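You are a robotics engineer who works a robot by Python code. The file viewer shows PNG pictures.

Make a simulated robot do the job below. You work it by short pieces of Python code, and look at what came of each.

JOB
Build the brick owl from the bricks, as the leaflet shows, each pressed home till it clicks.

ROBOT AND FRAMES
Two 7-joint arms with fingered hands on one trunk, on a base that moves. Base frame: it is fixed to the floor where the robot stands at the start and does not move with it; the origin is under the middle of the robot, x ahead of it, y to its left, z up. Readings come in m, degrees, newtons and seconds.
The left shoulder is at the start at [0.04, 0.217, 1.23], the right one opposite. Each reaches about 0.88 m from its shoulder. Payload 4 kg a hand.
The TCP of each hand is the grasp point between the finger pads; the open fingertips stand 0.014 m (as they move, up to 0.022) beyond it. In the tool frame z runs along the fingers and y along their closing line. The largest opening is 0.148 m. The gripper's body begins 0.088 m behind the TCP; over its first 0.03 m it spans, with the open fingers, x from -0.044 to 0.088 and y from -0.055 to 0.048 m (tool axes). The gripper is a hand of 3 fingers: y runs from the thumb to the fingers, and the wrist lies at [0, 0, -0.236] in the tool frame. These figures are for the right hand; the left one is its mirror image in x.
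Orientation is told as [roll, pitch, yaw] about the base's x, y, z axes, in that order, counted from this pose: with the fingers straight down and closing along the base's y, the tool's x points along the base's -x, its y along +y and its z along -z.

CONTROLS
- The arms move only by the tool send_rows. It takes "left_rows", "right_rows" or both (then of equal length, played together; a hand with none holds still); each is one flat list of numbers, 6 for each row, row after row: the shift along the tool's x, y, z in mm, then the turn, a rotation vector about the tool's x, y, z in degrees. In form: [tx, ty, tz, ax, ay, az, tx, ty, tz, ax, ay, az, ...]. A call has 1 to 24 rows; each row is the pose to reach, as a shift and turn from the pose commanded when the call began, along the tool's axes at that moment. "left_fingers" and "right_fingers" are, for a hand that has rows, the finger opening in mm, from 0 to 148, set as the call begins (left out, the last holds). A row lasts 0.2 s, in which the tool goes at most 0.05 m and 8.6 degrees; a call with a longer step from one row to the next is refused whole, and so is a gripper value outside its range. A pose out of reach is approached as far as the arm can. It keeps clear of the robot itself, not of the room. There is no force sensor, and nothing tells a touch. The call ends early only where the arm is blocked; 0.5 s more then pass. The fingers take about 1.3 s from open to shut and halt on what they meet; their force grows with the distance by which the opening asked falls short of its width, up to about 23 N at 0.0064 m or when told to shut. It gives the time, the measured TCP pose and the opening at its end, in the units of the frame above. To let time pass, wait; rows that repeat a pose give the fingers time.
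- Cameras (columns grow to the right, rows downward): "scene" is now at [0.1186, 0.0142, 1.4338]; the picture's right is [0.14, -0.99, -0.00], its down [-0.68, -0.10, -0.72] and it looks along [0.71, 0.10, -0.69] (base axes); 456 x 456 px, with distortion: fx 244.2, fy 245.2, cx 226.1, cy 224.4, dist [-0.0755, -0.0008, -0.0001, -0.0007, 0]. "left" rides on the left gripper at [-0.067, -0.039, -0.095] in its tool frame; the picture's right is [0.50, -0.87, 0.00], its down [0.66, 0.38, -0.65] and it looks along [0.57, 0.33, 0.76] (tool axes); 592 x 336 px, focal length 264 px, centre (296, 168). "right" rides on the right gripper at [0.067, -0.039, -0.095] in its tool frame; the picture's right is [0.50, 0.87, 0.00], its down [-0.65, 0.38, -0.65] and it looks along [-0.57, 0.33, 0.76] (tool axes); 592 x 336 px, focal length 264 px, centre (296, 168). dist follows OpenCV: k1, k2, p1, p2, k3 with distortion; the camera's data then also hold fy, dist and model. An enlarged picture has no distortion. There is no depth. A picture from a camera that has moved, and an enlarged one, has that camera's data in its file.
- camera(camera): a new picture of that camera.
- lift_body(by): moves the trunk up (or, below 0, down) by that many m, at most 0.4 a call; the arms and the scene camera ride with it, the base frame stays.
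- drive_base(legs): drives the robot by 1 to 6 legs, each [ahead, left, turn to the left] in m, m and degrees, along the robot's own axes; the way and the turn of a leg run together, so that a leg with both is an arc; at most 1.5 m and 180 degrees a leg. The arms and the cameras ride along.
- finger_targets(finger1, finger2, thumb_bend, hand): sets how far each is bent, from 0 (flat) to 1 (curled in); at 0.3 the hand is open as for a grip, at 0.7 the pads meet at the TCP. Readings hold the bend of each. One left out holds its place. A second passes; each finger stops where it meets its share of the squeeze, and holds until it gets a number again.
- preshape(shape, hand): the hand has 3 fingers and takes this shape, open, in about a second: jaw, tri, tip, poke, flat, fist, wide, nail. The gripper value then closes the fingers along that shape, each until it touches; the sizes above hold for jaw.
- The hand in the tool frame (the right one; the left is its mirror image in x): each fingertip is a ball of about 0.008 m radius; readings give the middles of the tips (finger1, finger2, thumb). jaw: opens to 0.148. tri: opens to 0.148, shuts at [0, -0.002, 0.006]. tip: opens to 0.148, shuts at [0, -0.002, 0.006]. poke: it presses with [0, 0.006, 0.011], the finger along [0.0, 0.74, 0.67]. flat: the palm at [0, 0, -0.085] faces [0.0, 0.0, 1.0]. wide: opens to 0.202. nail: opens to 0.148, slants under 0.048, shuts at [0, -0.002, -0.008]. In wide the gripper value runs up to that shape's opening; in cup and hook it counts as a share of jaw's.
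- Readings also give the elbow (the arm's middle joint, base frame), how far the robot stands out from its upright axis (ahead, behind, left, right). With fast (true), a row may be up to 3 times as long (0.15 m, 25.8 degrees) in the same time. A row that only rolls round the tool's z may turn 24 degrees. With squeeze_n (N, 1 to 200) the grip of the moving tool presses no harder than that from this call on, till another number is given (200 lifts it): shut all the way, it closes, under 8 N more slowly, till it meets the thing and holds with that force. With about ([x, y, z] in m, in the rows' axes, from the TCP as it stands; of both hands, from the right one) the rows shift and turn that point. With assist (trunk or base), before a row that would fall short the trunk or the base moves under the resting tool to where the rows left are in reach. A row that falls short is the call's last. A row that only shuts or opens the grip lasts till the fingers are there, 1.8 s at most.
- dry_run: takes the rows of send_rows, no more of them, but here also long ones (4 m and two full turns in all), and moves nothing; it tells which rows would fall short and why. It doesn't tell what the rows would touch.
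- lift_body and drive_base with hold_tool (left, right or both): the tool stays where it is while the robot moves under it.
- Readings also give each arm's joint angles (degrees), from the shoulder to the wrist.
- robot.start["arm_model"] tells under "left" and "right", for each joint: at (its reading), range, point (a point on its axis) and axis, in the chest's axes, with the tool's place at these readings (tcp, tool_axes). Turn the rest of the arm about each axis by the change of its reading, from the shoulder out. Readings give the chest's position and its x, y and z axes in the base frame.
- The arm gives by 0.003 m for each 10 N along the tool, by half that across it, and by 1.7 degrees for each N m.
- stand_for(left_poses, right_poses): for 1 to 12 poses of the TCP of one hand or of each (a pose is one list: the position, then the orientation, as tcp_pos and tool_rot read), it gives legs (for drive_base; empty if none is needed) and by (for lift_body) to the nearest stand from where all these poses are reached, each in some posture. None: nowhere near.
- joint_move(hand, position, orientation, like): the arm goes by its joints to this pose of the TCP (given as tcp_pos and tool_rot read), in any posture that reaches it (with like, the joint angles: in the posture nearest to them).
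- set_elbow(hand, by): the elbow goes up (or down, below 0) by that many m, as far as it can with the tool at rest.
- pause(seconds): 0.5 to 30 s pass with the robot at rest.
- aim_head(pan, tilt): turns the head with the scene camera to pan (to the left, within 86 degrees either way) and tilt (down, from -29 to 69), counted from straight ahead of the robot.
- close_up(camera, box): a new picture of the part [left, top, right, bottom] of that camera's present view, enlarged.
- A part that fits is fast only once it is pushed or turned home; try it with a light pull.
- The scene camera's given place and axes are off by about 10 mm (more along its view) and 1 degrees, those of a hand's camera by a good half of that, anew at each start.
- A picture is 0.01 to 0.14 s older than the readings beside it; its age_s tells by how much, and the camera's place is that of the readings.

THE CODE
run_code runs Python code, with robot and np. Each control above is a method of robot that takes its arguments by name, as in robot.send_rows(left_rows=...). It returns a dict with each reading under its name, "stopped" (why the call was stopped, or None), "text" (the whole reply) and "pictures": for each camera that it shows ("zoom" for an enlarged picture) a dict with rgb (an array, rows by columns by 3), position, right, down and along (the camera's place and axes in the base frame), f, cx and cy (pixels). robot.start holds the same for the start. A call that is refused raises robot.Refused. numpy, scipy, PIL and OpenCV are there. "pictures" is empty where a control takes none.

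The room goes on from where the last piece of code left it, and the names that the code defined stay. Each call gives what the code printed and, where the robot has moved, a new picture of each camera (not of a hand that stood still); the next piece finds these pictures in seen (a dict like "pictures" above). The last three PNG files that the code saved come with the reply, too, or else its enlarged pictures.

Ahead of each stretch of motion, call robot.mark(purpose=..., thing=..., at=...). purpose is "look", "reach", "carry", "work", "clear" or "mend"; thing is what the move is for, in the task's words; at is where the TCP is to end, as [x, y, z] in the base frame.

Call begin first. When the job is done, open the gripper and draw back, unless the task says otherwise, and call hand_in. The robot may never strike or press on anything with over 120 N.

Request:
begin()

```text
The code runs in /workdir/runs/start0.
clock: 0.0
left_tcp_pos: [0.3804, 0.2451, 1.093]
left_tool_rot: [-0.1, 0.1, 0.0]
left_gripper_width: 0.1478
left_shape: jaw
left_bend: [0.3, 0.3, 0.3]
left_fingertips: [[-0.0709, 0.041, 0.006], [0.0713, 0.0407, 0.0063], [-0.0001, -0.082, 0.0057]]
left_joint angles: [96.3, 54.3, -76.5, 126.6, -121.9, 128.6, -61.8]
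left_elbow: [0.2761, 0.4935, 1.2619]
right_tcp_pos: [0.4295, -0.141, 1.1195]
right_tool_rot: [-0.1, 0.1, 0.0]
right_gripper_width: 0.148
right_shape: jaw
right_bend: [0.3, 0.3, 0.3]
right_fingertips: [[0.0706, 0.0403, 0.0059], [-0.0701, 0.0413, 0.0057], [0.0, -0.0817, 0.0064]]
right_joint angles: [98.4, 34.8, -76.4, 113.0, -123.9, 131.0, 123.0]
right_elbow: [0.3501, -0.4011, 1.2831]
trunk travel left (down, up): [-0.4, 0.106]
robot x, y, heading: [0.0015, -0.0004, 0.3]
stands out: [0.512, 0.276, 0.566, 0.469]
chest position: [0.0048, -0.0001, 1.2291]
chest axes: [[1.0, 0.0, -0.0043], [0.0, 1.0, -0.0005], [0.0043, 0.0005, 1.0]]
head pan, tilt: [8.3, 43.6]
at 0 s; pictures: scene, right, left
```

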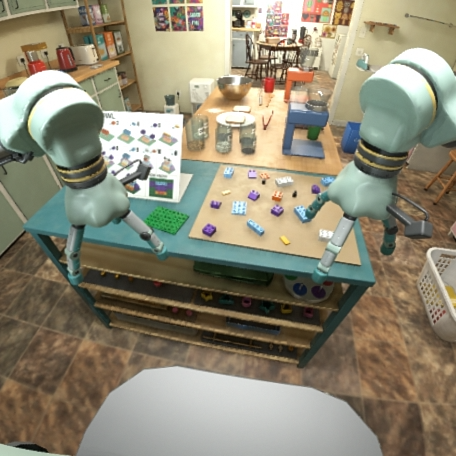

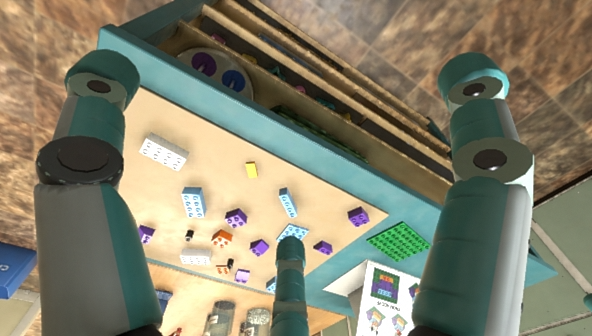

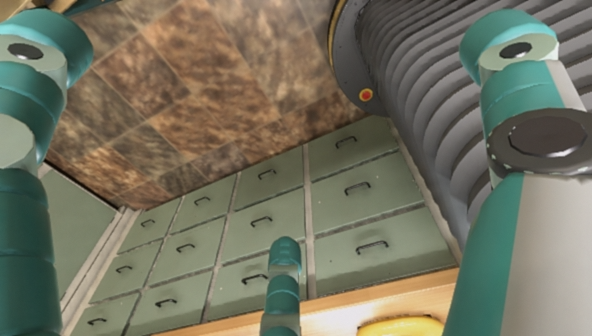

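```python
from PIL import Image
import cv2
print(robot.start.keys())
def save(p,name,scale=1):
    im=Image.fromarray(np.asarray(p['rgb']).astype(np.uint8))
    if scale!=1: im=im.resize((int(im.width*scale),int(im.height*scale)),Image.LANCZOS)
    im.save(name)
r=robot.close_up(camera='scene',box=[95,105,195,205]); z1=r['pictures']['zoom']; print({k:v for k,v in z1.items() if k!='rgb'}, z1['rgb'].shape)
save(z1,'a.png',2)
r=robot.close_up(camera='scene',box=[185,140,345,270]); z2=r['pictures']['zoom']; print(z2['rgb'].shape)
save(z2,'b.png',2)
print(r['text'])
print({k:v for k,v in robot.start['pictures']['scene'].items() if k!='rgb'})
print(robot.start['arm_model'])
```

```text
dict_keys(['stopped', 'text', 'clock', 'left_tcp_pos', 'left_tool_rot', 'left_gripper_width', 'left_shape', 'left_bend', 'left_fingertips', 'left_joint angles', 'left_elbow', 'right_tcp_pos', 'right_tool_rot', 'right_gripper_width', 'right_shape', 'right_bend', 'right_fingertips', 'right_joint angles', 'right_elbow', 'trunk travel left (down, up)', 'robot x, y, heading', 'stands out', 'chest position', 'chest axes', 'head pan, tilt', 'pictures', 'arm_model'])
{'position': array([0.1186, 0.0142, 1.4338]), 'right': array([ 1.437e-01, -9.896e-01, -1.000e-04]), 'down': array([-0.6849, -0.0994, -0.7218]), 'along': array([ 0.7143,  0.1038, -0.6921]), 'f': 1054.3, 'cx': 590.6, 'cy': 537.9, 'age_s': 0.047} (456, 456, 3)
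(456, 456, 3)
2.78 times; it has an f, cx and cy of its own
{'position': array([0.1186, 0.0142, 1.4338]), 'right': array([ 1.437e-01, -9.896e-01, -1.000e-04]), 'down': array([-0.6849, -0.0994, -0.7218]), 'along': array([ 0.7143,  0.1038, -0.6921]), 'f': 244.2, 'cx': 226.1, 'cy': 224.4, 'fy': 245.2, 'dist': array([-0.0755, -0.0008, -0.0001, -0.0007,  0.    ]), 'model': 'radial', 'age_s': 0.047}
{'left': {'at': [96.35, 54.31, -76.46, 126.62, -121.87, 128.58, -61.75], 'range': [[-66.0, 170.0], [-23.0, 147.0], [-147.0, 147.0], [2.0, 144.0], [-164.0, 164.0], [-164.0, 164.0], [-172.0, 172.0]], 'point': [[0.0347, 0.1458, 0.0011], [0.0347, 0.2159, 0.0011], [0.0982, 0.3049, 0.0085], [0.2692, 0.4955, 0.0354], [0.3201, 0.4214, 0.0623], [0.3696, 0.2438, 0.1037], [0.37, 0.2439, 0.0487]], 'axis': [[0.0, -1.0, -0.0005], [-0.1148, -0.0005, 0.9934], [-0.5796, -0.8121, -0.0674], [0.3005, -0.1361, -0.944], [-0.2622, 0.9398, -0.219], [0.4058, 0.7627, 0.5036], [-0.0074, -0.0005, 1.0]], 'slides': [False, False, False, False, False, False, False], 'tcp': [0.3714, 0.2439, -0.132], 'tool_axes': [[-1.0, -0.0005, -0.0074], [-0.0005, 1.0, 0.0005], [0.0074, 0.0005, -1.0]]}, 'right': {'at': [98.41, 34.78, -76.36, 112.97, -123.91, 130.98, 123.02], 'range': [[-66.0, 170.0], [-23.0, 147.0], [-147.0, 147.0], [2.0, 144.0], [-164.0, 164.0], [-164.0, 164.0], [-172.0, 172.0]], 'point': [[0.0347, -0.1471, 0.0009], [0.0347, -0.2172, 0.0009], [0.1237, -0.2797, 0.0144], [0.3467, -0.4016, 0.0554], [0.389, -0.3229, 0.0842], [0.4183, -0.1421, 0.1302], [0.4187, -0.142, 0.0752]], 'axis': [[0.0, -1.0, -0.0005], [0.1504, 0.0005, -0.9886], [0.812, -0.5705, 0.1232], [-0.2791, -0.1941, 0.9404], [0.1552, 0.9574, 0.2437], [-0.4685, 0.7264, -0.5029], [0.0073, 0.001, -1.0]], 'slides': [False, False, False, False, False, False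, False], 'tcp': [0.42, -0.1418, -0.1055], 'tool_axes': [[-1.0, -0.0004, -0.0073], [-0.0004, 1.0, 0.001], [0.0073, 0.001, -1.0]]}}
at 0 s; pictures: a.png, b.png
```

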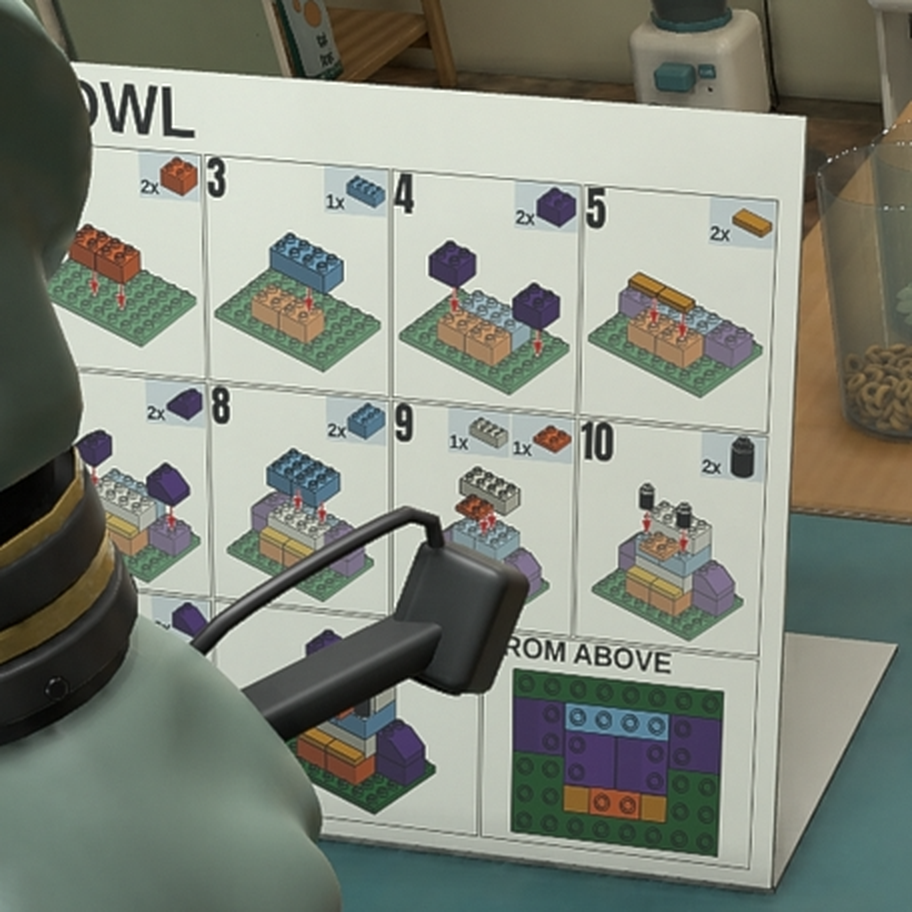

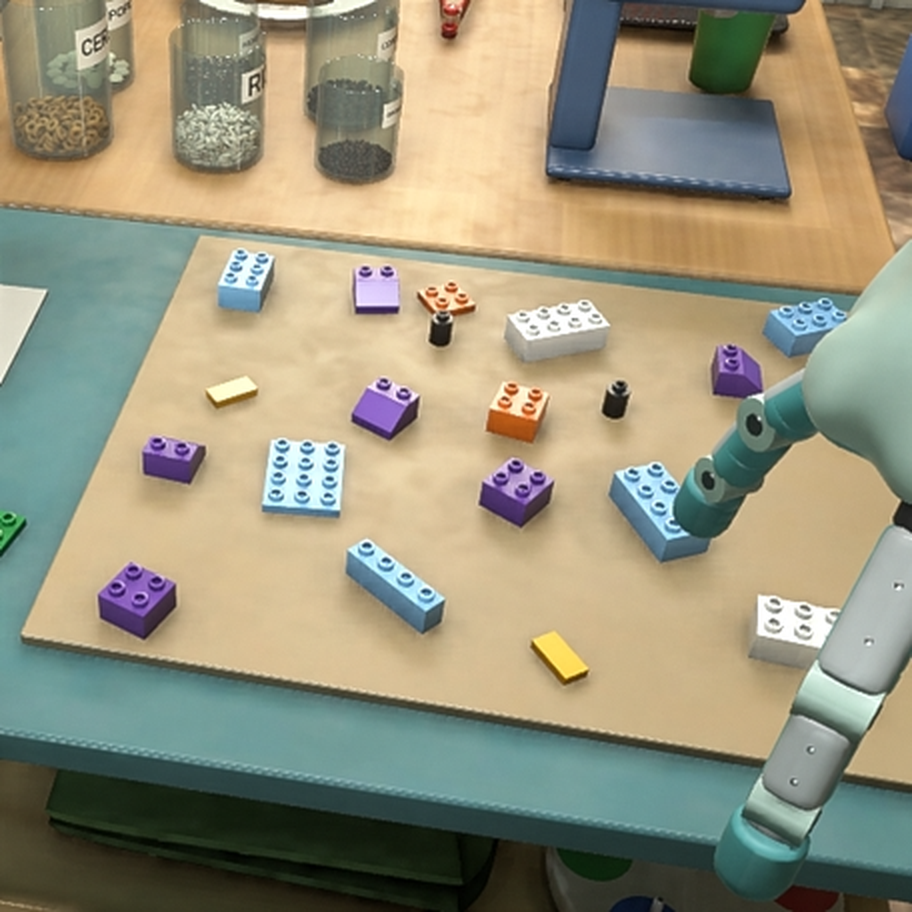

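```python
r=robot.close_up(camera='right',box=[120,110,440,310]); z3=r['pictures']['zoom']; print(z3['rgb'].shape,{k:v for k,v in z3.items() if k!='rgb'})
save(z3,'a.png',2)
r=robot.close_up(camera='scene',box=[130,190,206,266]); z4=r['pictures']['zoom']; print(z4['rgb'].shape)
save(z4,'b.png',2)
r=robot.close_up(camera='scene',box=[280,160,380,260]); z5=r['pictures']['zoom']; print(z5['rgb'].shape)
save(z5,'c.png',2)
```

```text
(336, 592, 3) {'position': array([ 0.3636, -0.1799,  1.2163]), 'right': array([-0.5011,  0.8653,  0.0009]), 'down': array([0.6565, 0.3795, 0.652 ]), 'along': array([ 0.5639,  0.3273, -0.7583]), 'f': 443.5, 'cx': 322.9, 'cy': 97.4, 'age_s': 0.023}
(456, 456, 3)
(456, 456, 3)
at 0 s; pictures: a.png, b.png, c.png
```

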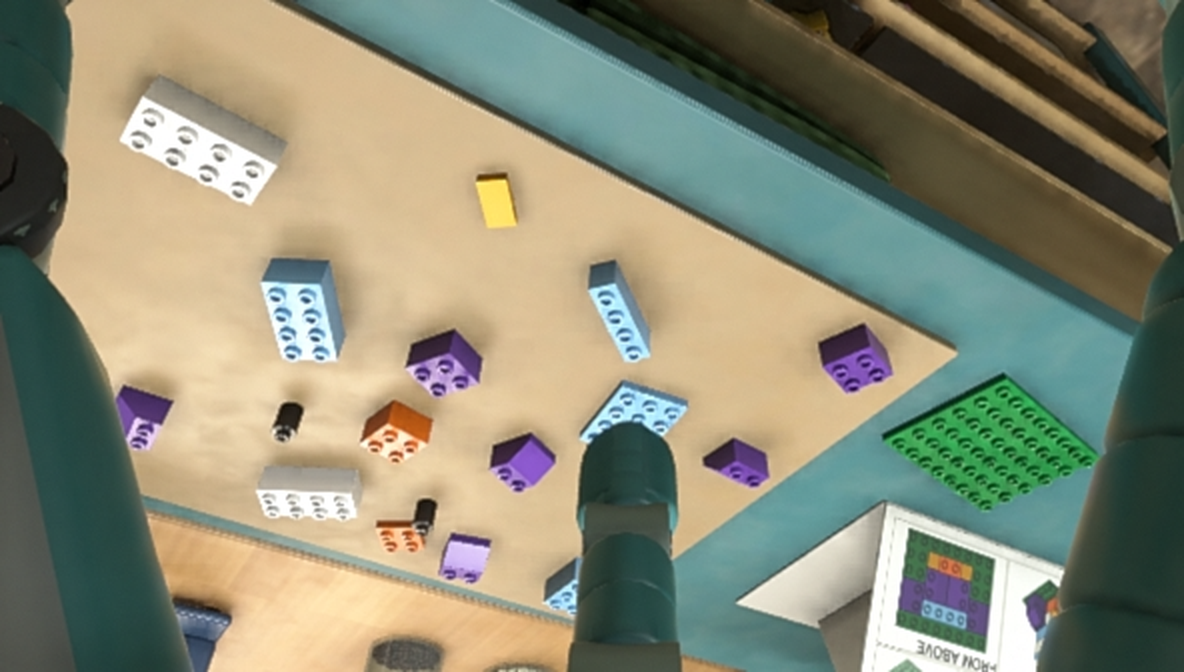

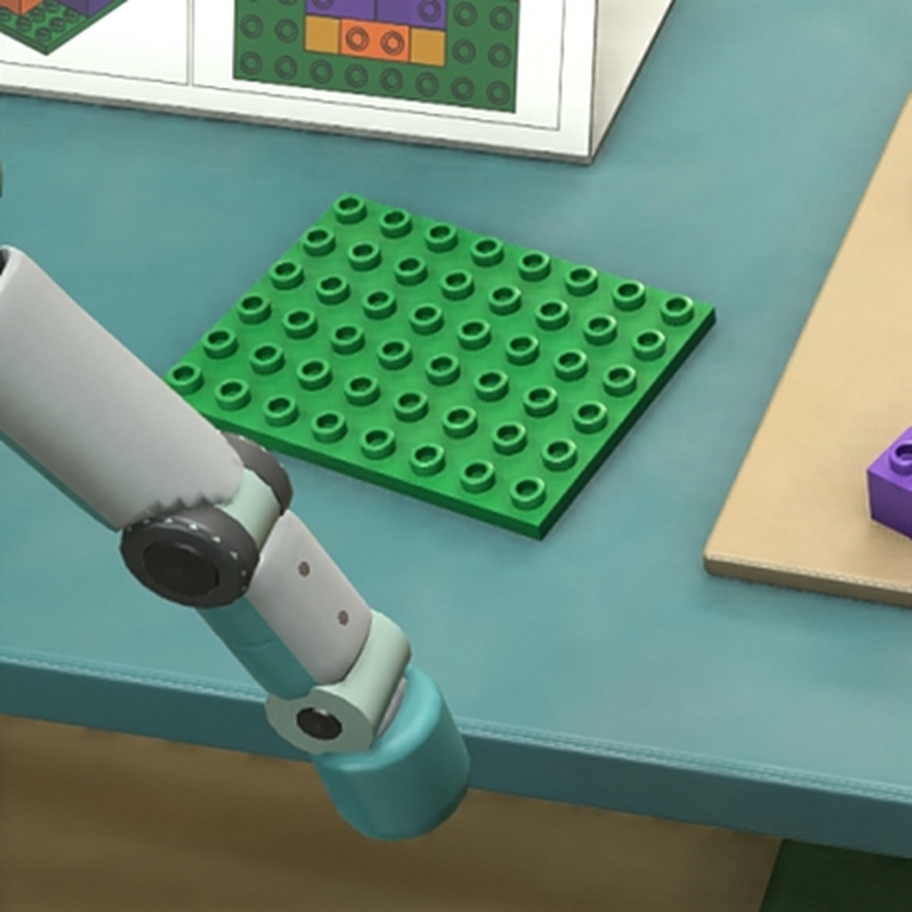

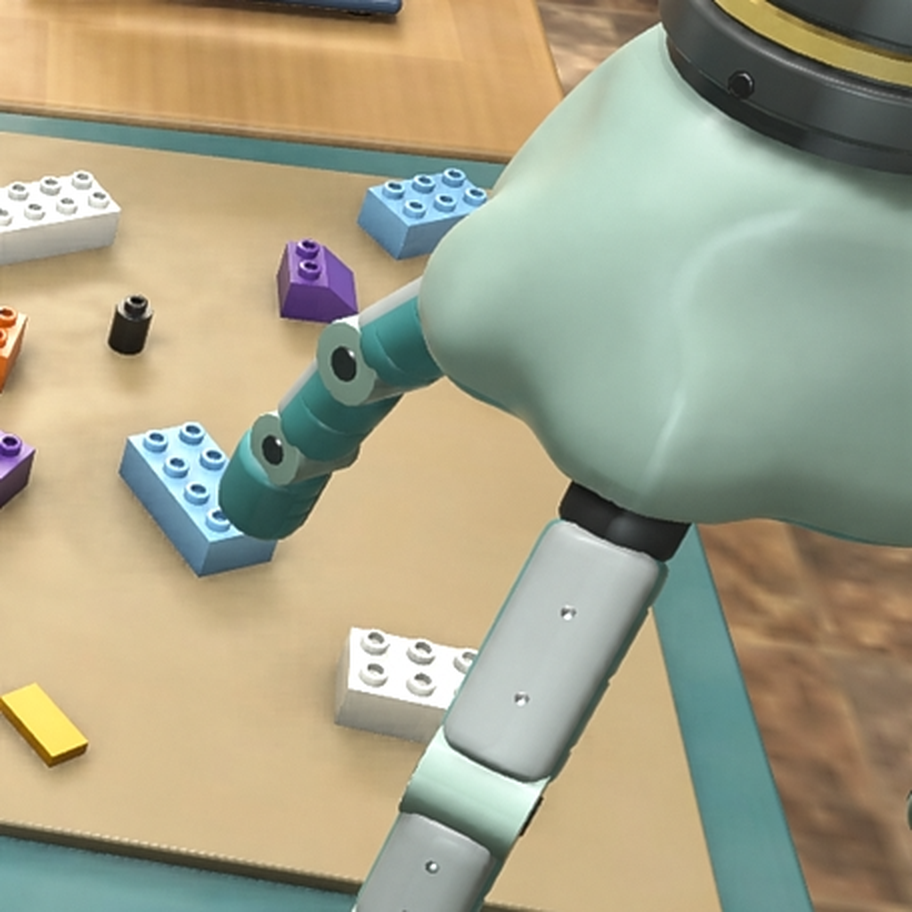

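```python
def ray(p,u,v):
    x=(u-p['cx'])/p['f']; y=(v-p['cy'])/p.get('fy',p['f'])
    if 'dist' in p:
        pt=cv2.undistortPoints(np.array([[[x,y]]],float),np.eye(3),np.array(p['dist'],float))[0,0]; x,y=pt
    d=np.array(p['along'])+x*np.array(p['right'])+y*np.array(p['down'])
    return np.array(p['position']),d/np.linalg.norm(d)
def tri(rs):
    A=np.zeros((3,3));b=np.zeros(3)
    for o,d in rs:
        M=np.eye(3)-np.outer(d,d);A+=M;b+=M@o
    X=np.linalg.solve(A,b)
    return X,[np.linalg.norm((np.eye(3)-np.outer(d,d))@(X-o)) for o,d in rs]
def onz(p,u,v,z):
    o,d=ray(p,u,v); return o+d*(z-o[2])/d[2]
def proj(p,X):
    X=np.asarray(X,float)-np.array(p['position'])
    x=X@np.array(p['right']);y=X@np.array(p['down']);z=X@np.array(p['along'])
    x=x/z;y=y/z
    if 'dist' in p:
        k1,k2,p1,p2,k3=p['dist'];r2=x*x+y*y;s=1+k1*r2+k2*r2*r2
        x,y=x*s+2*p1*x*y+p2*(r2+2*x*x),y*s+p1*(r2+2*y*y)+2*p2*x*y
    return np.stack([x*p['f']+p['cx'],y*p.get('fy',p['f'])+p['cy']],-1)
np.set_printoptions(precision=4,suppress=True)
for n,(pa,a),(pb,b) in [('tile',(z2,(559,655)),(z3,(496,202))),('matc',(z2,(22,636)),(z3,(957,351))),('plate fr',(z4,(715,308)),(z3,(884,437))),('plate nr',(z4,(541,527)),(z3,(1004,376))),('plate fl',(z4,(343,193)),(z3,(987,512))),('black',(z2,(617,386)),(z3,(283,434))),('black2',(z2,(441,316)),(z3,(422,527))),('leaf',(z4,(591,160)),(z3,(886,503)))]:
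    print(n,tri([ray(pa,a[0]/2,a[1]/2),ray(pb,b[0]/2,b[1]/2)]))
```

```text
tile (array([ 0.6641, -0.095 ,  0.866 ]), [np.float64(0.002729137392884178), np.float64(0.002729137392884323)])
matc (array([0.648 , 0.2157, 0.8501]), [np.float64(0.001899119466923949), np.float64(0.0018991194669240915)])
plate fr (array([0.7481, 0.2393, 0.8496]), [np.float64(0.00012703930943671384), np.float64(0.00012703930943656978)])
plate nr (array([0.6563, 0.2667, 0.8454]), [np.float64(0.0012081548120923262), np.float64(0.0012081548120920478)])
plate fl (array([0.7797, 0.3674, 0.8549]), [np.float64(0.0007885842654606377), np.float64(0.0007885842654605937)])
black (array([ 0.8958, -0.1371,  0.8877]), [np.float64(0.0005670319390736905), np.float64(0.0005670319390736952)])
black2 (array([ 0.9717, -0.0168,  0.8821]), [np.float64(7.178157685110665e-05), np.float64(7.178157685143304e-05)])
leaf (array([0.8143, 0.2973, 0.8495]), [np.float64(0.0013974844049008941), np.float64(0.0013974844049008082)])
at 0 s; pictures: none, as the robot has not moved
```

```python
from scipy.spatial.transform import Rotation as Rot
pts={'b23a':(247,270),'slopeA':(376,280),'oplate':(446,296),'blk1':(441,318),'w24a':(556,318),'b23b':(810,315),'slopeB':(735,360),'tile1':(232,389),'slopeC':(386,398),'o22':(518,401),'blk2':(617,388),'slopeD':(172,450),'b34':(304,472),'p22a':(517,480),'b24':(657,495),'p22b':(137,587),'b14':(395,575),'tile2':(559,655),'w24b':(815,620)}
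for k,v in pts.items(): print(k,onz(z2,v[0]/2,v[1]/2,0.872))
s=robot.start['pictures']['scene']
for n,uv in [('tab nl',(25,226)),('tab nr',(374,282)),('tab fr',(352,178)),('mat nr',(361,264))]: print(n,onz(s,*uv,0.848))
print(tri([ray(z1,402,58),ray(z1,402,58)]) if 0 else '')
print(robot.stand_for(right_poses=[[0.97,-0.02,0.87,0,0,0]]))
print(robot.stand_for(right_poses=[[0.97,-0.02,0.87,0,0,0],[0.715,0.315,0.87,0,0,0]]))
```

```text
b23a [1.0299 0.1336 0.872 ]
slopeA [1.0298 0.0337 0.872 ]
oplate [ 1.015  -0.0202  0.872 ]
blk1 [ 0.9846 -0.0174  0.872 ]
w24a [ 0.9968 -0.1016  0.872 ]
b23b [ 1.0279 -0.2882  0.872 ]
slopeB [ 0.9609 -0.2261  0.872 ]
tile1 [0.8754 0.123  0.872 ]
slopeC [0.8803 0.0168 0.872 ]
o22 [ 0.8899 -0.073   0.872 ]
blk2 [ 0.9148 -0.1411  0.872 ]
slopeD [0.8032 0.1525 0.872 ]
b34 [0.7933 0.0642 0.872 ]
p22a [ 0.8049 -0.0717  0.872 ]
b24 [ 0.8028 -0.1593  0.872 ]
p22b [0.674  0.1505 0.872 ]
b14 [0.706  0.0007 0.872 ]
tile2 [ 0.6547 -0.0939  0.872 ]
w24b [ 0.7034 -0.2403  0.872 ]
tab nl [0.6095 0.8264 0.848 ]
tab nr [ 0.549  -0.3516  0.848 ]
tab fr [ 1.0981 -0.4105  0.848 ]
mat nr [ 0.6107 -0.3285  0.848 ]

{'stopped': None, 'text': 'legs: [[0.225, 0.075, 0.0], [0.0, 0.0, 60.0]]\nby: -0.1', 'legs': [[0.225, 0.075, 0.0], [0.0, 0.0, 60.0]], 'by': -0.1, 'pictures': {}}
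{'stopped': None, 'text': 'legs: [[0.225, 0.075, 0.0], [0.0, 0.0, 60.0]]\nby: -0.1', 'legs': [[0.225, 0.075, 0.0], [0.0, 0.0, 60.0]], 'by': -0.1, 'pictures': {}}
at 0 s; pictures: scene
```

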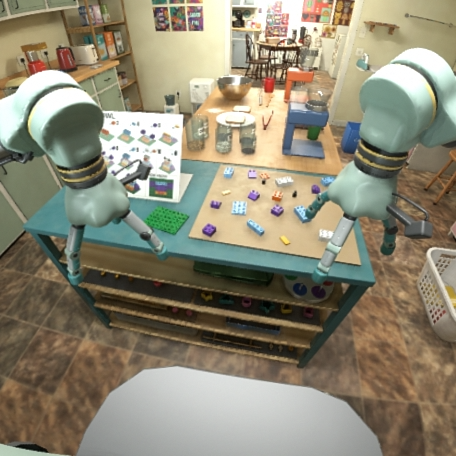

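```python
R0=np.diag([-1.,1.,-1.])
def rpy2R(rpy): return Rot.from_euler('xyz',rpy,degrees=True).as_matrix()@R0
def R2rpy(R): return Rot.from_matrix(R@R0.T).as_euler('xyz',degrees=True)
last=dict(robot.start)
def meas(h,r=None):
    r=r or last
    return np.array(r[h+'_tcp_pos'],float),rpy2R(r[h+'_tool_rot'])
cmd={h:meas(h) for h in ('left','right')}
def upd(r):
    global last
    for k,v in r.items():
        if k not in('pictures',): last[k]=v
    return r
def mkrows(h,poses):
    p0,Rc=cmd[h]; rows=[]
    for p,R in poses:
        rows+=list(Rc.T@(np.asarray(p)-p0)*1000)+list(Rot.from_matrix(Rc.T@R).as_rotvec(degrees=True))
    return [float(round(x,3)) for x in rows]
def lin(a,b,step=0.04,ang=7.5,n=None):
    (p0,Ra),(p1,Rb)=a,b
    p0=np.asarray(p0,float);p1=np.asarray(p1,float)
    rv=Rot.from_matrix(Ra.T@Rb).as_rotvec()
    n=n or int(max(1,np.ceil(np.linalg.norm(p1-p0)/step),np.ceil(np.degrees(np.linalg.norm(rv))/ang)))
    return [(p0+(p1-p0)*i/n,Ra@Rot.from_rotvec(rv*i/n).as_matrix()) for i in range(1,n+1)]
robot.mark(purpose='look',thing='leaflet',at=[0.36,0.43,1.093])
ps=lin(cmd['left'],(np.array([0.36,0.43,1.093]),cmd['left'][1]))
r=upd(robot.send_rows(left_rows=mkrows('left',ps))); cmd['left']=ps[-1]
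print(r['text'])
L=[]
for i,b in enumerate([[70,100,190,220]]):
    z=robot.close_up(camera='scene',box=b)['pictures']['zoom']; save(z,'a.png',2); L.append(z)
```

```text
clock: 2.7
left_tcp_pos: [0.3585, 0.43, 1.0958]
left_tool_rot: [-0.2, 0.1, 0.0]
left_gripper_width: 0.1478
left_shape: jaw
left_bend: [0.3, 0.3, 0.3]
left_fingertips: [[-0.0709, 0.041, 0.006], [0.0713, 0.0407, 0.0063], [-0.0001, -0.082, 0.0057]]
left_joint angles: [104.3, 80.3, -85.5, 117.4, -128.2, 133.2, -100.5]
left_elbow: [0.129, 0.5695, 1.2544]
right_tcp_pos: [0.4296, -0.1405, 1.1199]
right_tool_rot: [-0.2, 0.1, 0.0]
right_gripper_width: 0.148
right_shape: jaw
right_bend: [0.3, 0.3, 0.3]
right_fingertips: [[0.0706, 0.0403, 0.0059], [-0.0701, 0.0413, 0.0057], [0.0, -0.0817, 0.0064]]
right_joint angles: [98.5, 34.8, -76.5, 112.8, -123.9, 131.0, 122.8]
right_elbow: [0.3501, -0.4011, 1.2831]
left joints allow a turn about the tool's z of: [70.0, -290.0]
trunk travel left (down, up): [-0.4, 0.106]
robot x, y, heading: [0.0015, -0.0004, 0.3]
stands out: [0.512, 0.276, 0.641, 0.468]
chest position: [0.005, 0.0013, 1.229]
chest axes: [[1.0, 0.0, -0.0038], [0.0, 1.0, -0.0011], [0.0038, 0.0011, 1.0]]
head pan, tilt: [8.3, 43.6]
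at 3 s; pictures: scene, left, a.png
```

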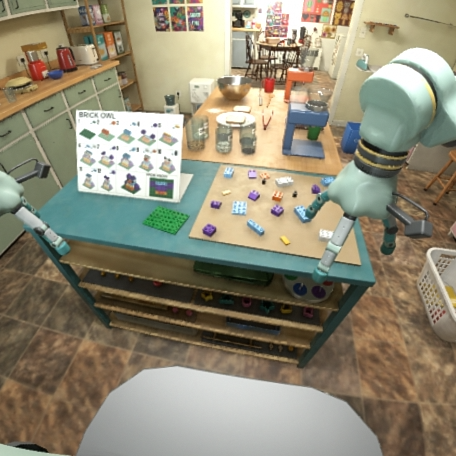

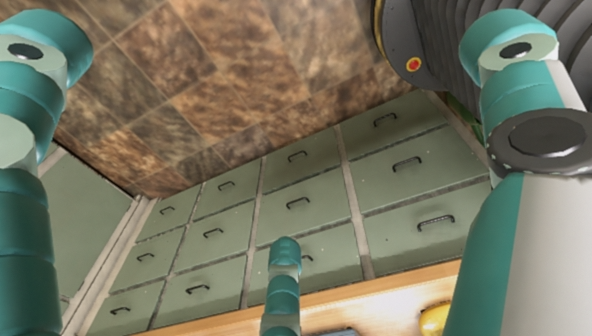

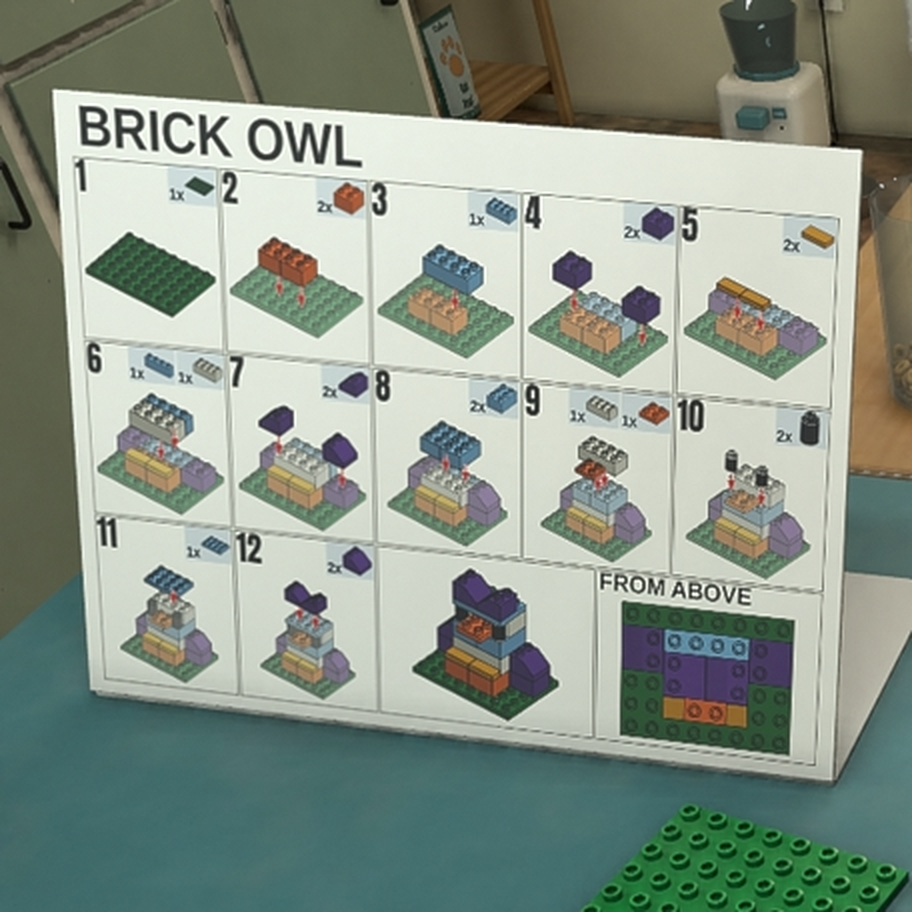

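```python
for n,b in zip('abc',[[74,115,134,175],[122,118,182,178],[78,150,138,205]]):
    z=robot.close_up(camera='scene',box=b)['pictures']['zoom']; save(z,n+'.png',2.5); print(z['f'])
```

```text
1678.8
1772.4
1721.4
at 3 s; pictures: a.png, b.png, c.png
```

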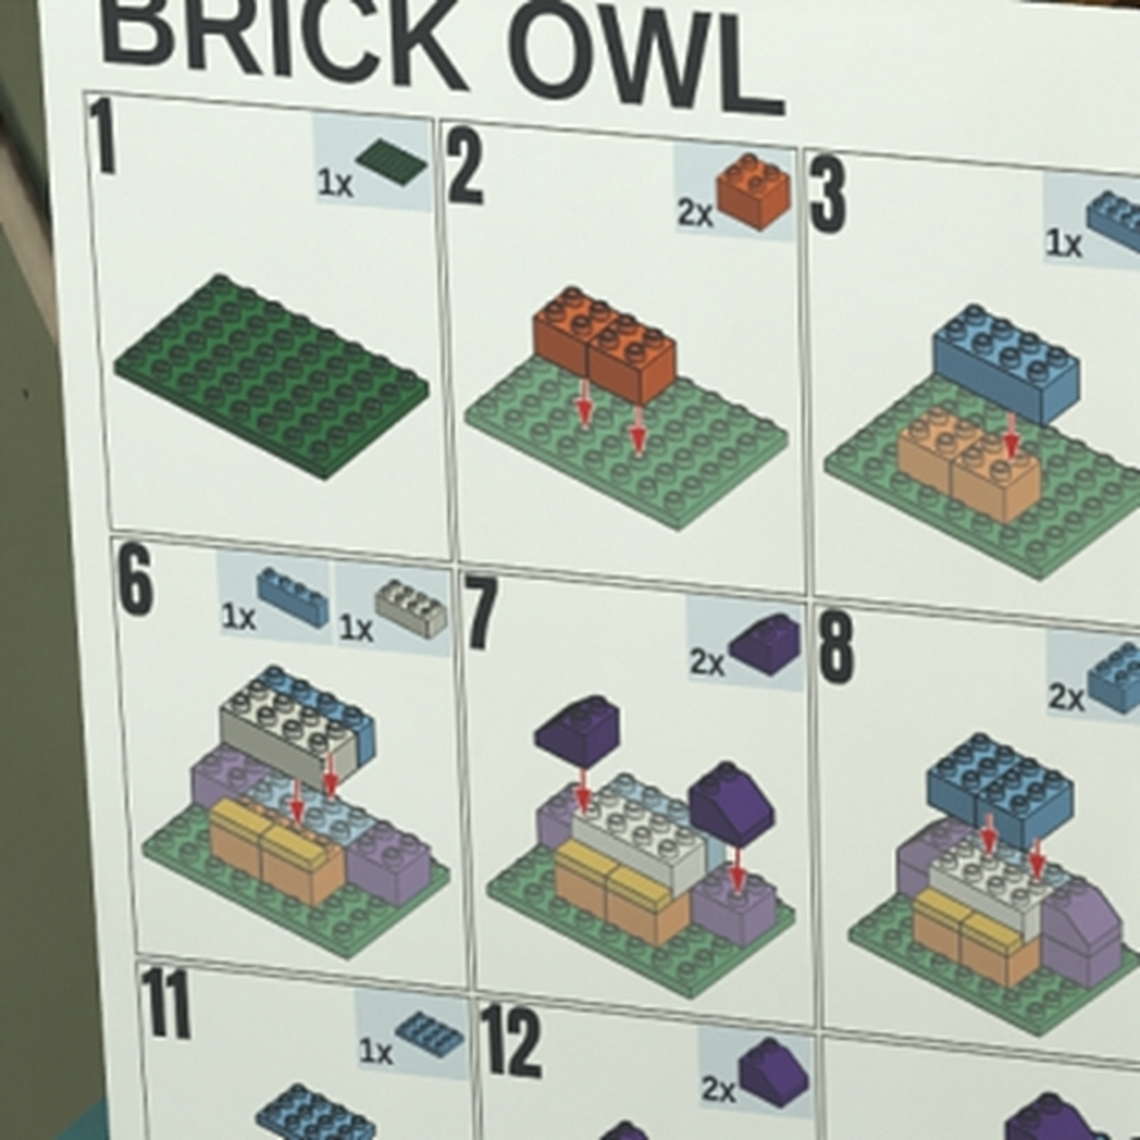

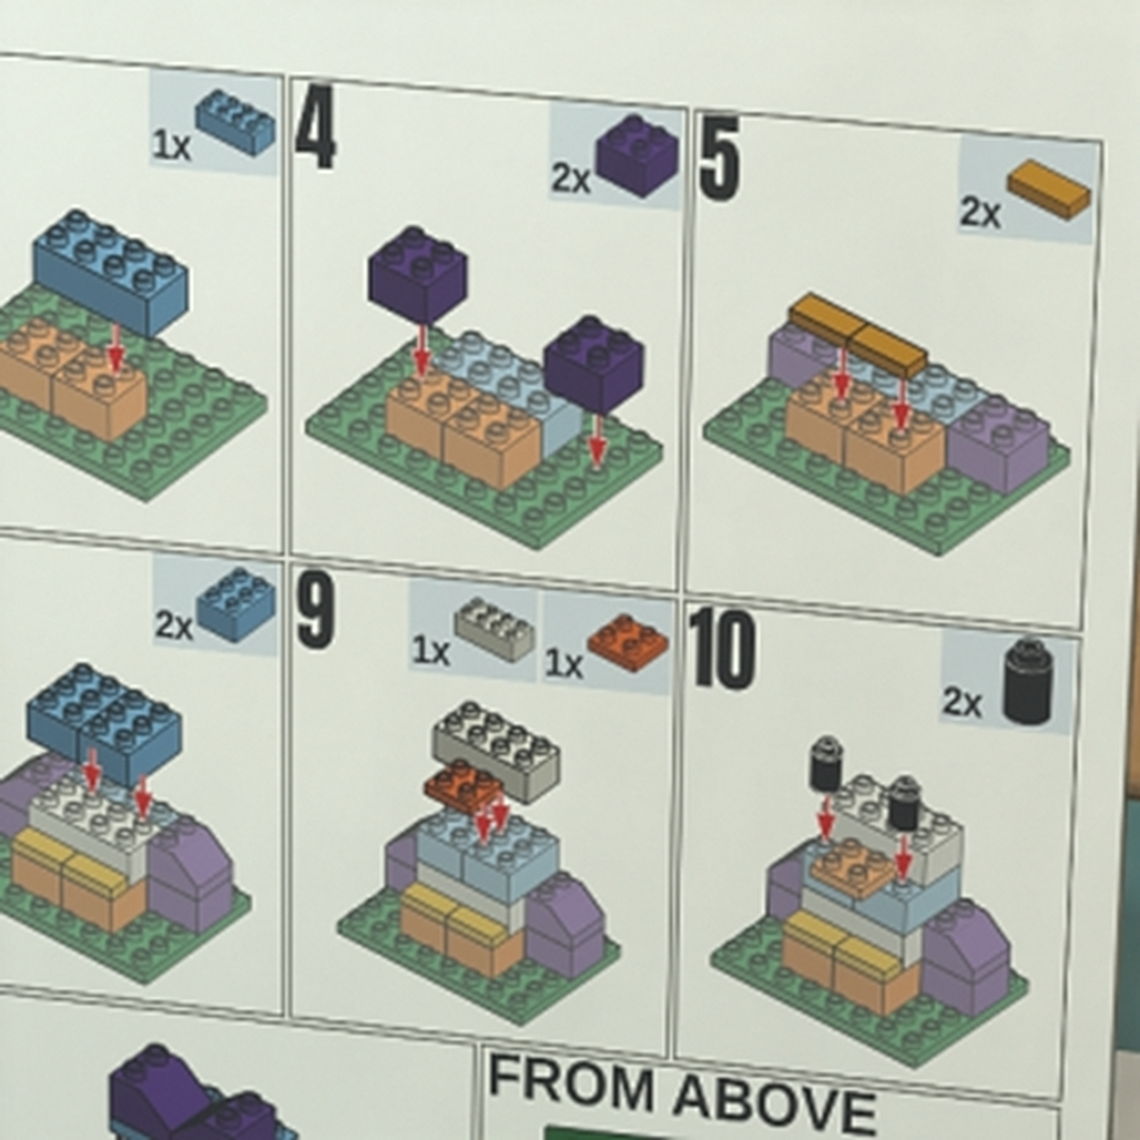

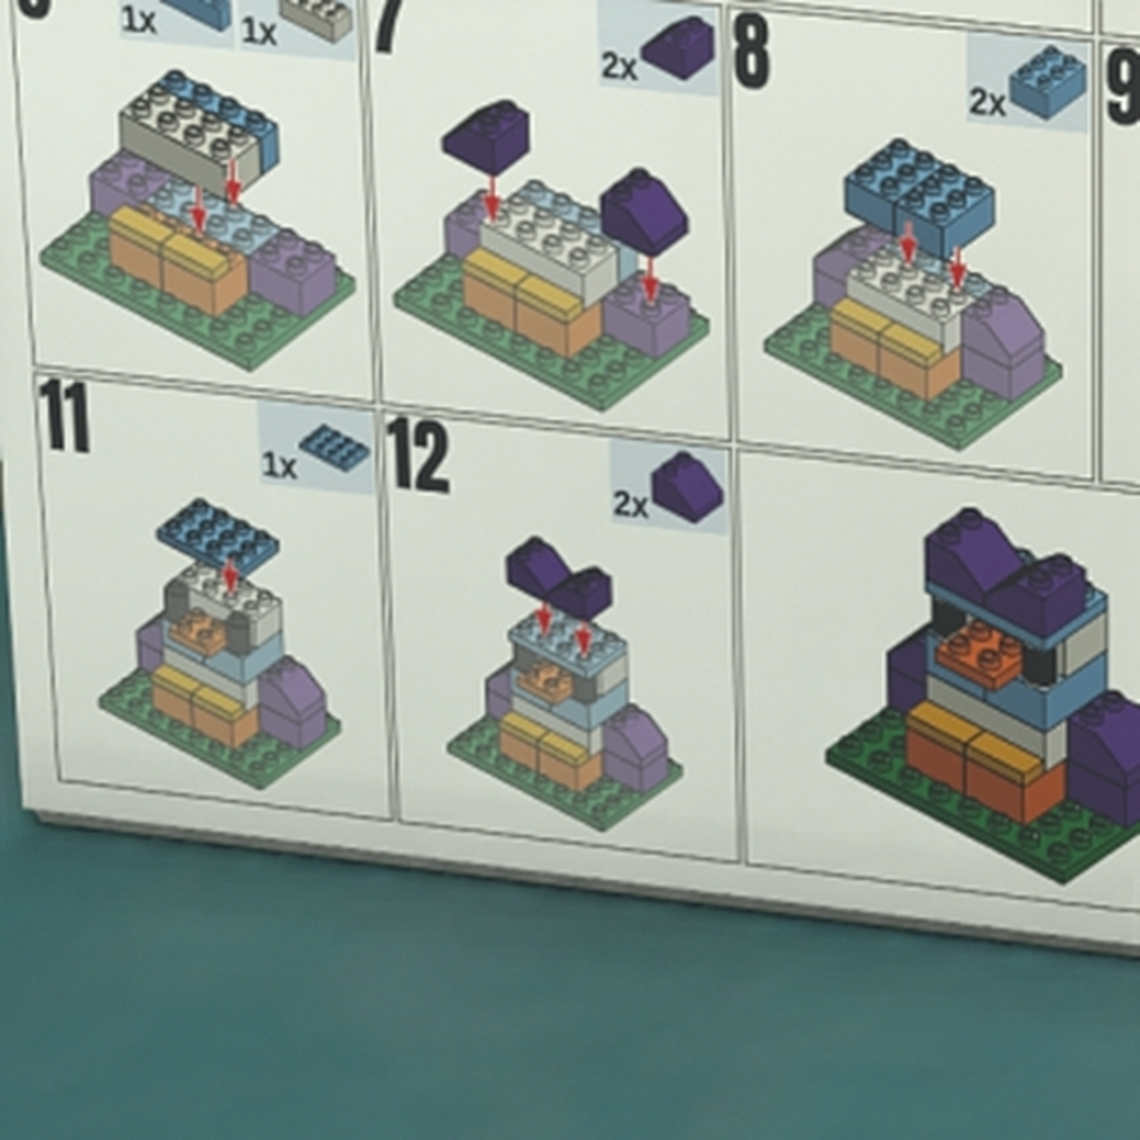

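```python
z=robot.close_up(camera='scene',box=[118,152,178,205])['pictures']['zoom']; save(z,'a.png',2.5)
```

```text
at 3 s; pictures: a.png
```

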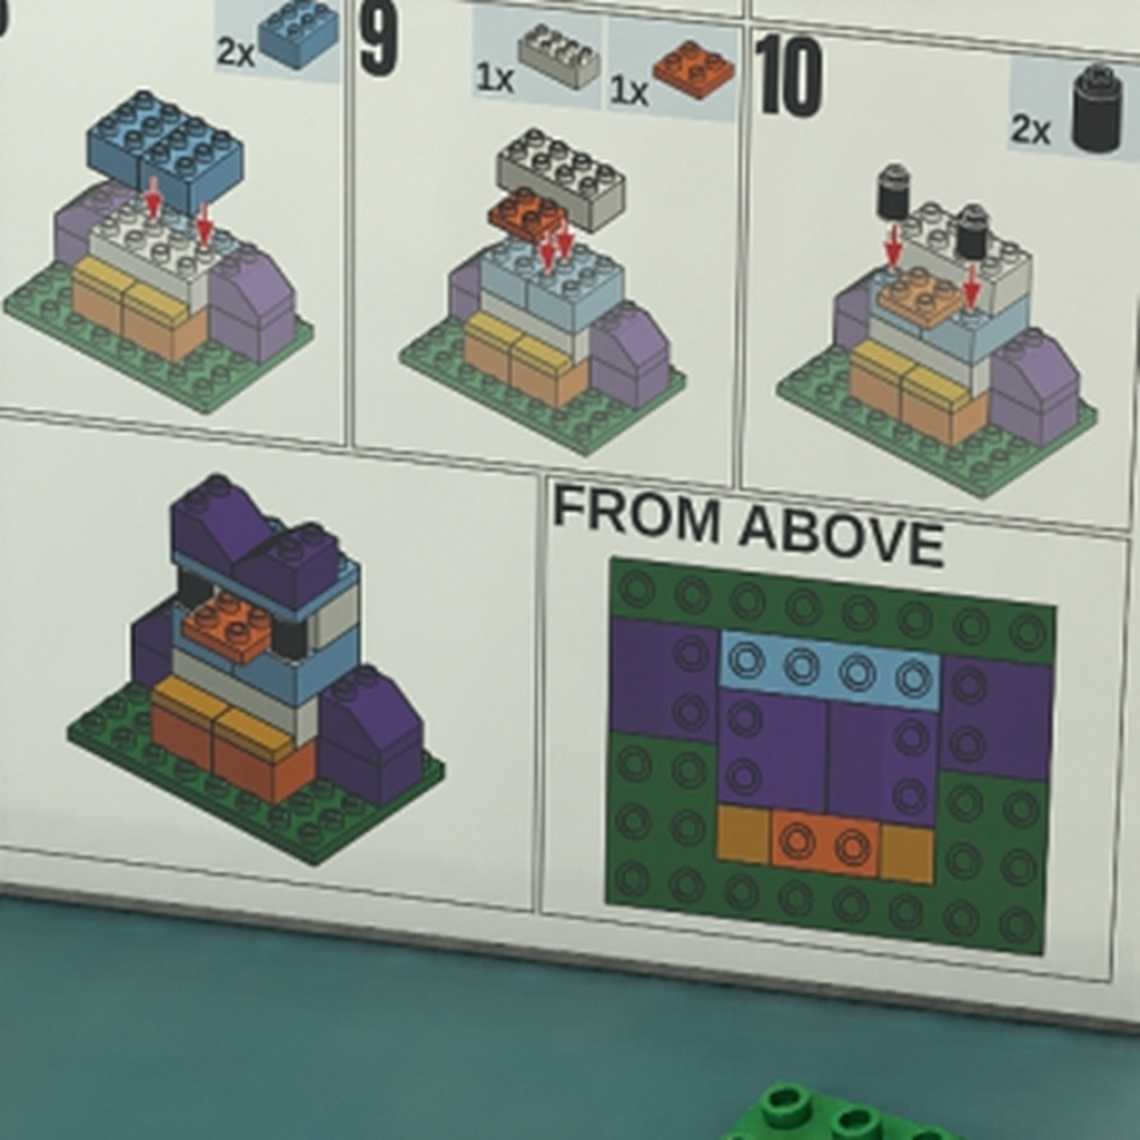

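```python
S0=[]
for b in [[195,160,271,236],[250,160,326,236],[285,165,361,241],[195,185,271,261],[255,190,331,266],[130,185,206,261]]:
    S0.append(robot.close_up(camera='scene',box=b)['pictures']['zoom'])
save(S0[0],'a.png',2);save(S0[1],'b.png',2);save(S0[3],'c.png',2)
AM=robot.start['arm_model']
def fk(h,q):
    m=AM[h];T=np.eye(4);pts=[]
    for i in range(7):
        a=np.array(m['axis'][i]);a=a/np.linalg.norm(a);p=np.array(m['point'][i])
        pts.append((T@np.r_[p,1])[:3])
        Ri=Rot.from_rotvec(a*np.radians(q[i]-m['at'][i])).as_matrix()
        Ti=np.eye(4);Ti[:3,:3]=Ri;Ti[:3,3]=p-Ri@p;T=T@Ti
    return (T@np.r_[m['tcp'],1])[:3],T[:3,:3]@np.array(m['tool_axes']).T,np.array(pts)
from scipy.optimize import least_squares
def ik(h,p,R,base,q0=None,cz=1.229):
    Rb=Rot.from_euler('z',base[2],degrees=True).as_matrix()
    pl=Rb.T@(np.array(p)-np.array([base[0],base[1],cz]))-np.array([0.005,0,0]);Rl=Rb.T@R
    m=AM[h];rg=np.array(m['range']);q0=np.array(m['at'] if q0 is None else q0)
    def f(q):
        a,b,P=fk(h,q)
        return np.r_[(a-pl)*1000,Rot.from_matrix(Rl.T@b).as_rotvec(degrees=True)*3,(P[3][2]-0.02)*3]
    lo=rg[:,0].copy();hi=rg[:,1].copy();lo[6]=-720;hi[6]=720
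    s=least_squares(f,np.clip(q0,lo+1,hi-1),bounds=(lo,hi))
    return s.x,np.linalg.norm(s.fun[:6])
for base,cz in [((0.235,0.03,55),1.16),((0.235,0.0,50),1.16)]:
  print(base)
  for n,p in [('plate',(0.715,0.315,0.875)),('top',(0.715,0.315,0.99)),('b23a',(1.01,0.13,0.865)),('b23b',(1.01,-0.285,0.865)),('tile2',(0.66,-0.094,0.865)),('w24b',(0.70,-0.24,0.865)),('p22b',(0.674,0.15,0.865)),('o22',(0.885,-0.07,0.865))]:
    q,e=ik('right',p,rpy2R([0,0,76]),base,cz=cz); print(n,q.round(0),round(e,1))
```

```text
(0.235, 0.03, 55)
plate [  95.   41. -108.   98. -114.   90.   98.] 0.0
top [  93.   42.  -83.   98. -129.  123.   82.] 0.0
b23a [  99.   55. -128.   50.  -90.   84.   34.] 0.0
b23b [ 15.  96. -52.  44. -83.  83. -10.] 0.0
tile2 [  81.  115. -102.  144. -125.   90.   72.] 20.7
w24b [  84.  139. -103.  132. -125.   88.   37.] 0.0
p22b [ 100.   63. -116.  132. -124.   88.  113.] 0.0
o22 [  58.   98.  -75.  103. -115.   87.   48.] 0.0
(0.235, 0.0, 50)
plate [  95.   29. -108.   86. -111.   89.   93.] 0.0
top [  92.   30.  -82.   85. -131.  123.   77.] 0.0
b23a [  97.   36. -147.   34.  -64.   82.   25.] 0.0
b23b [ 123.   85. -147.   49.  -98.   89.   -3.] 0.0
tile2 [ 124.  103. -135.  144. -134.  109.   73.] 16.6
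w24b [  82.  126. -102.  136. -126.   89.   48.] 0.0
p22b [  97.   51. -112.  124. -121.   88.  111.] 0.0
o22 [ 131.   84. -147.  100. -114.   88.   52.] 0.0
at 3 s; pictures: a.png, b.png, c.png
```

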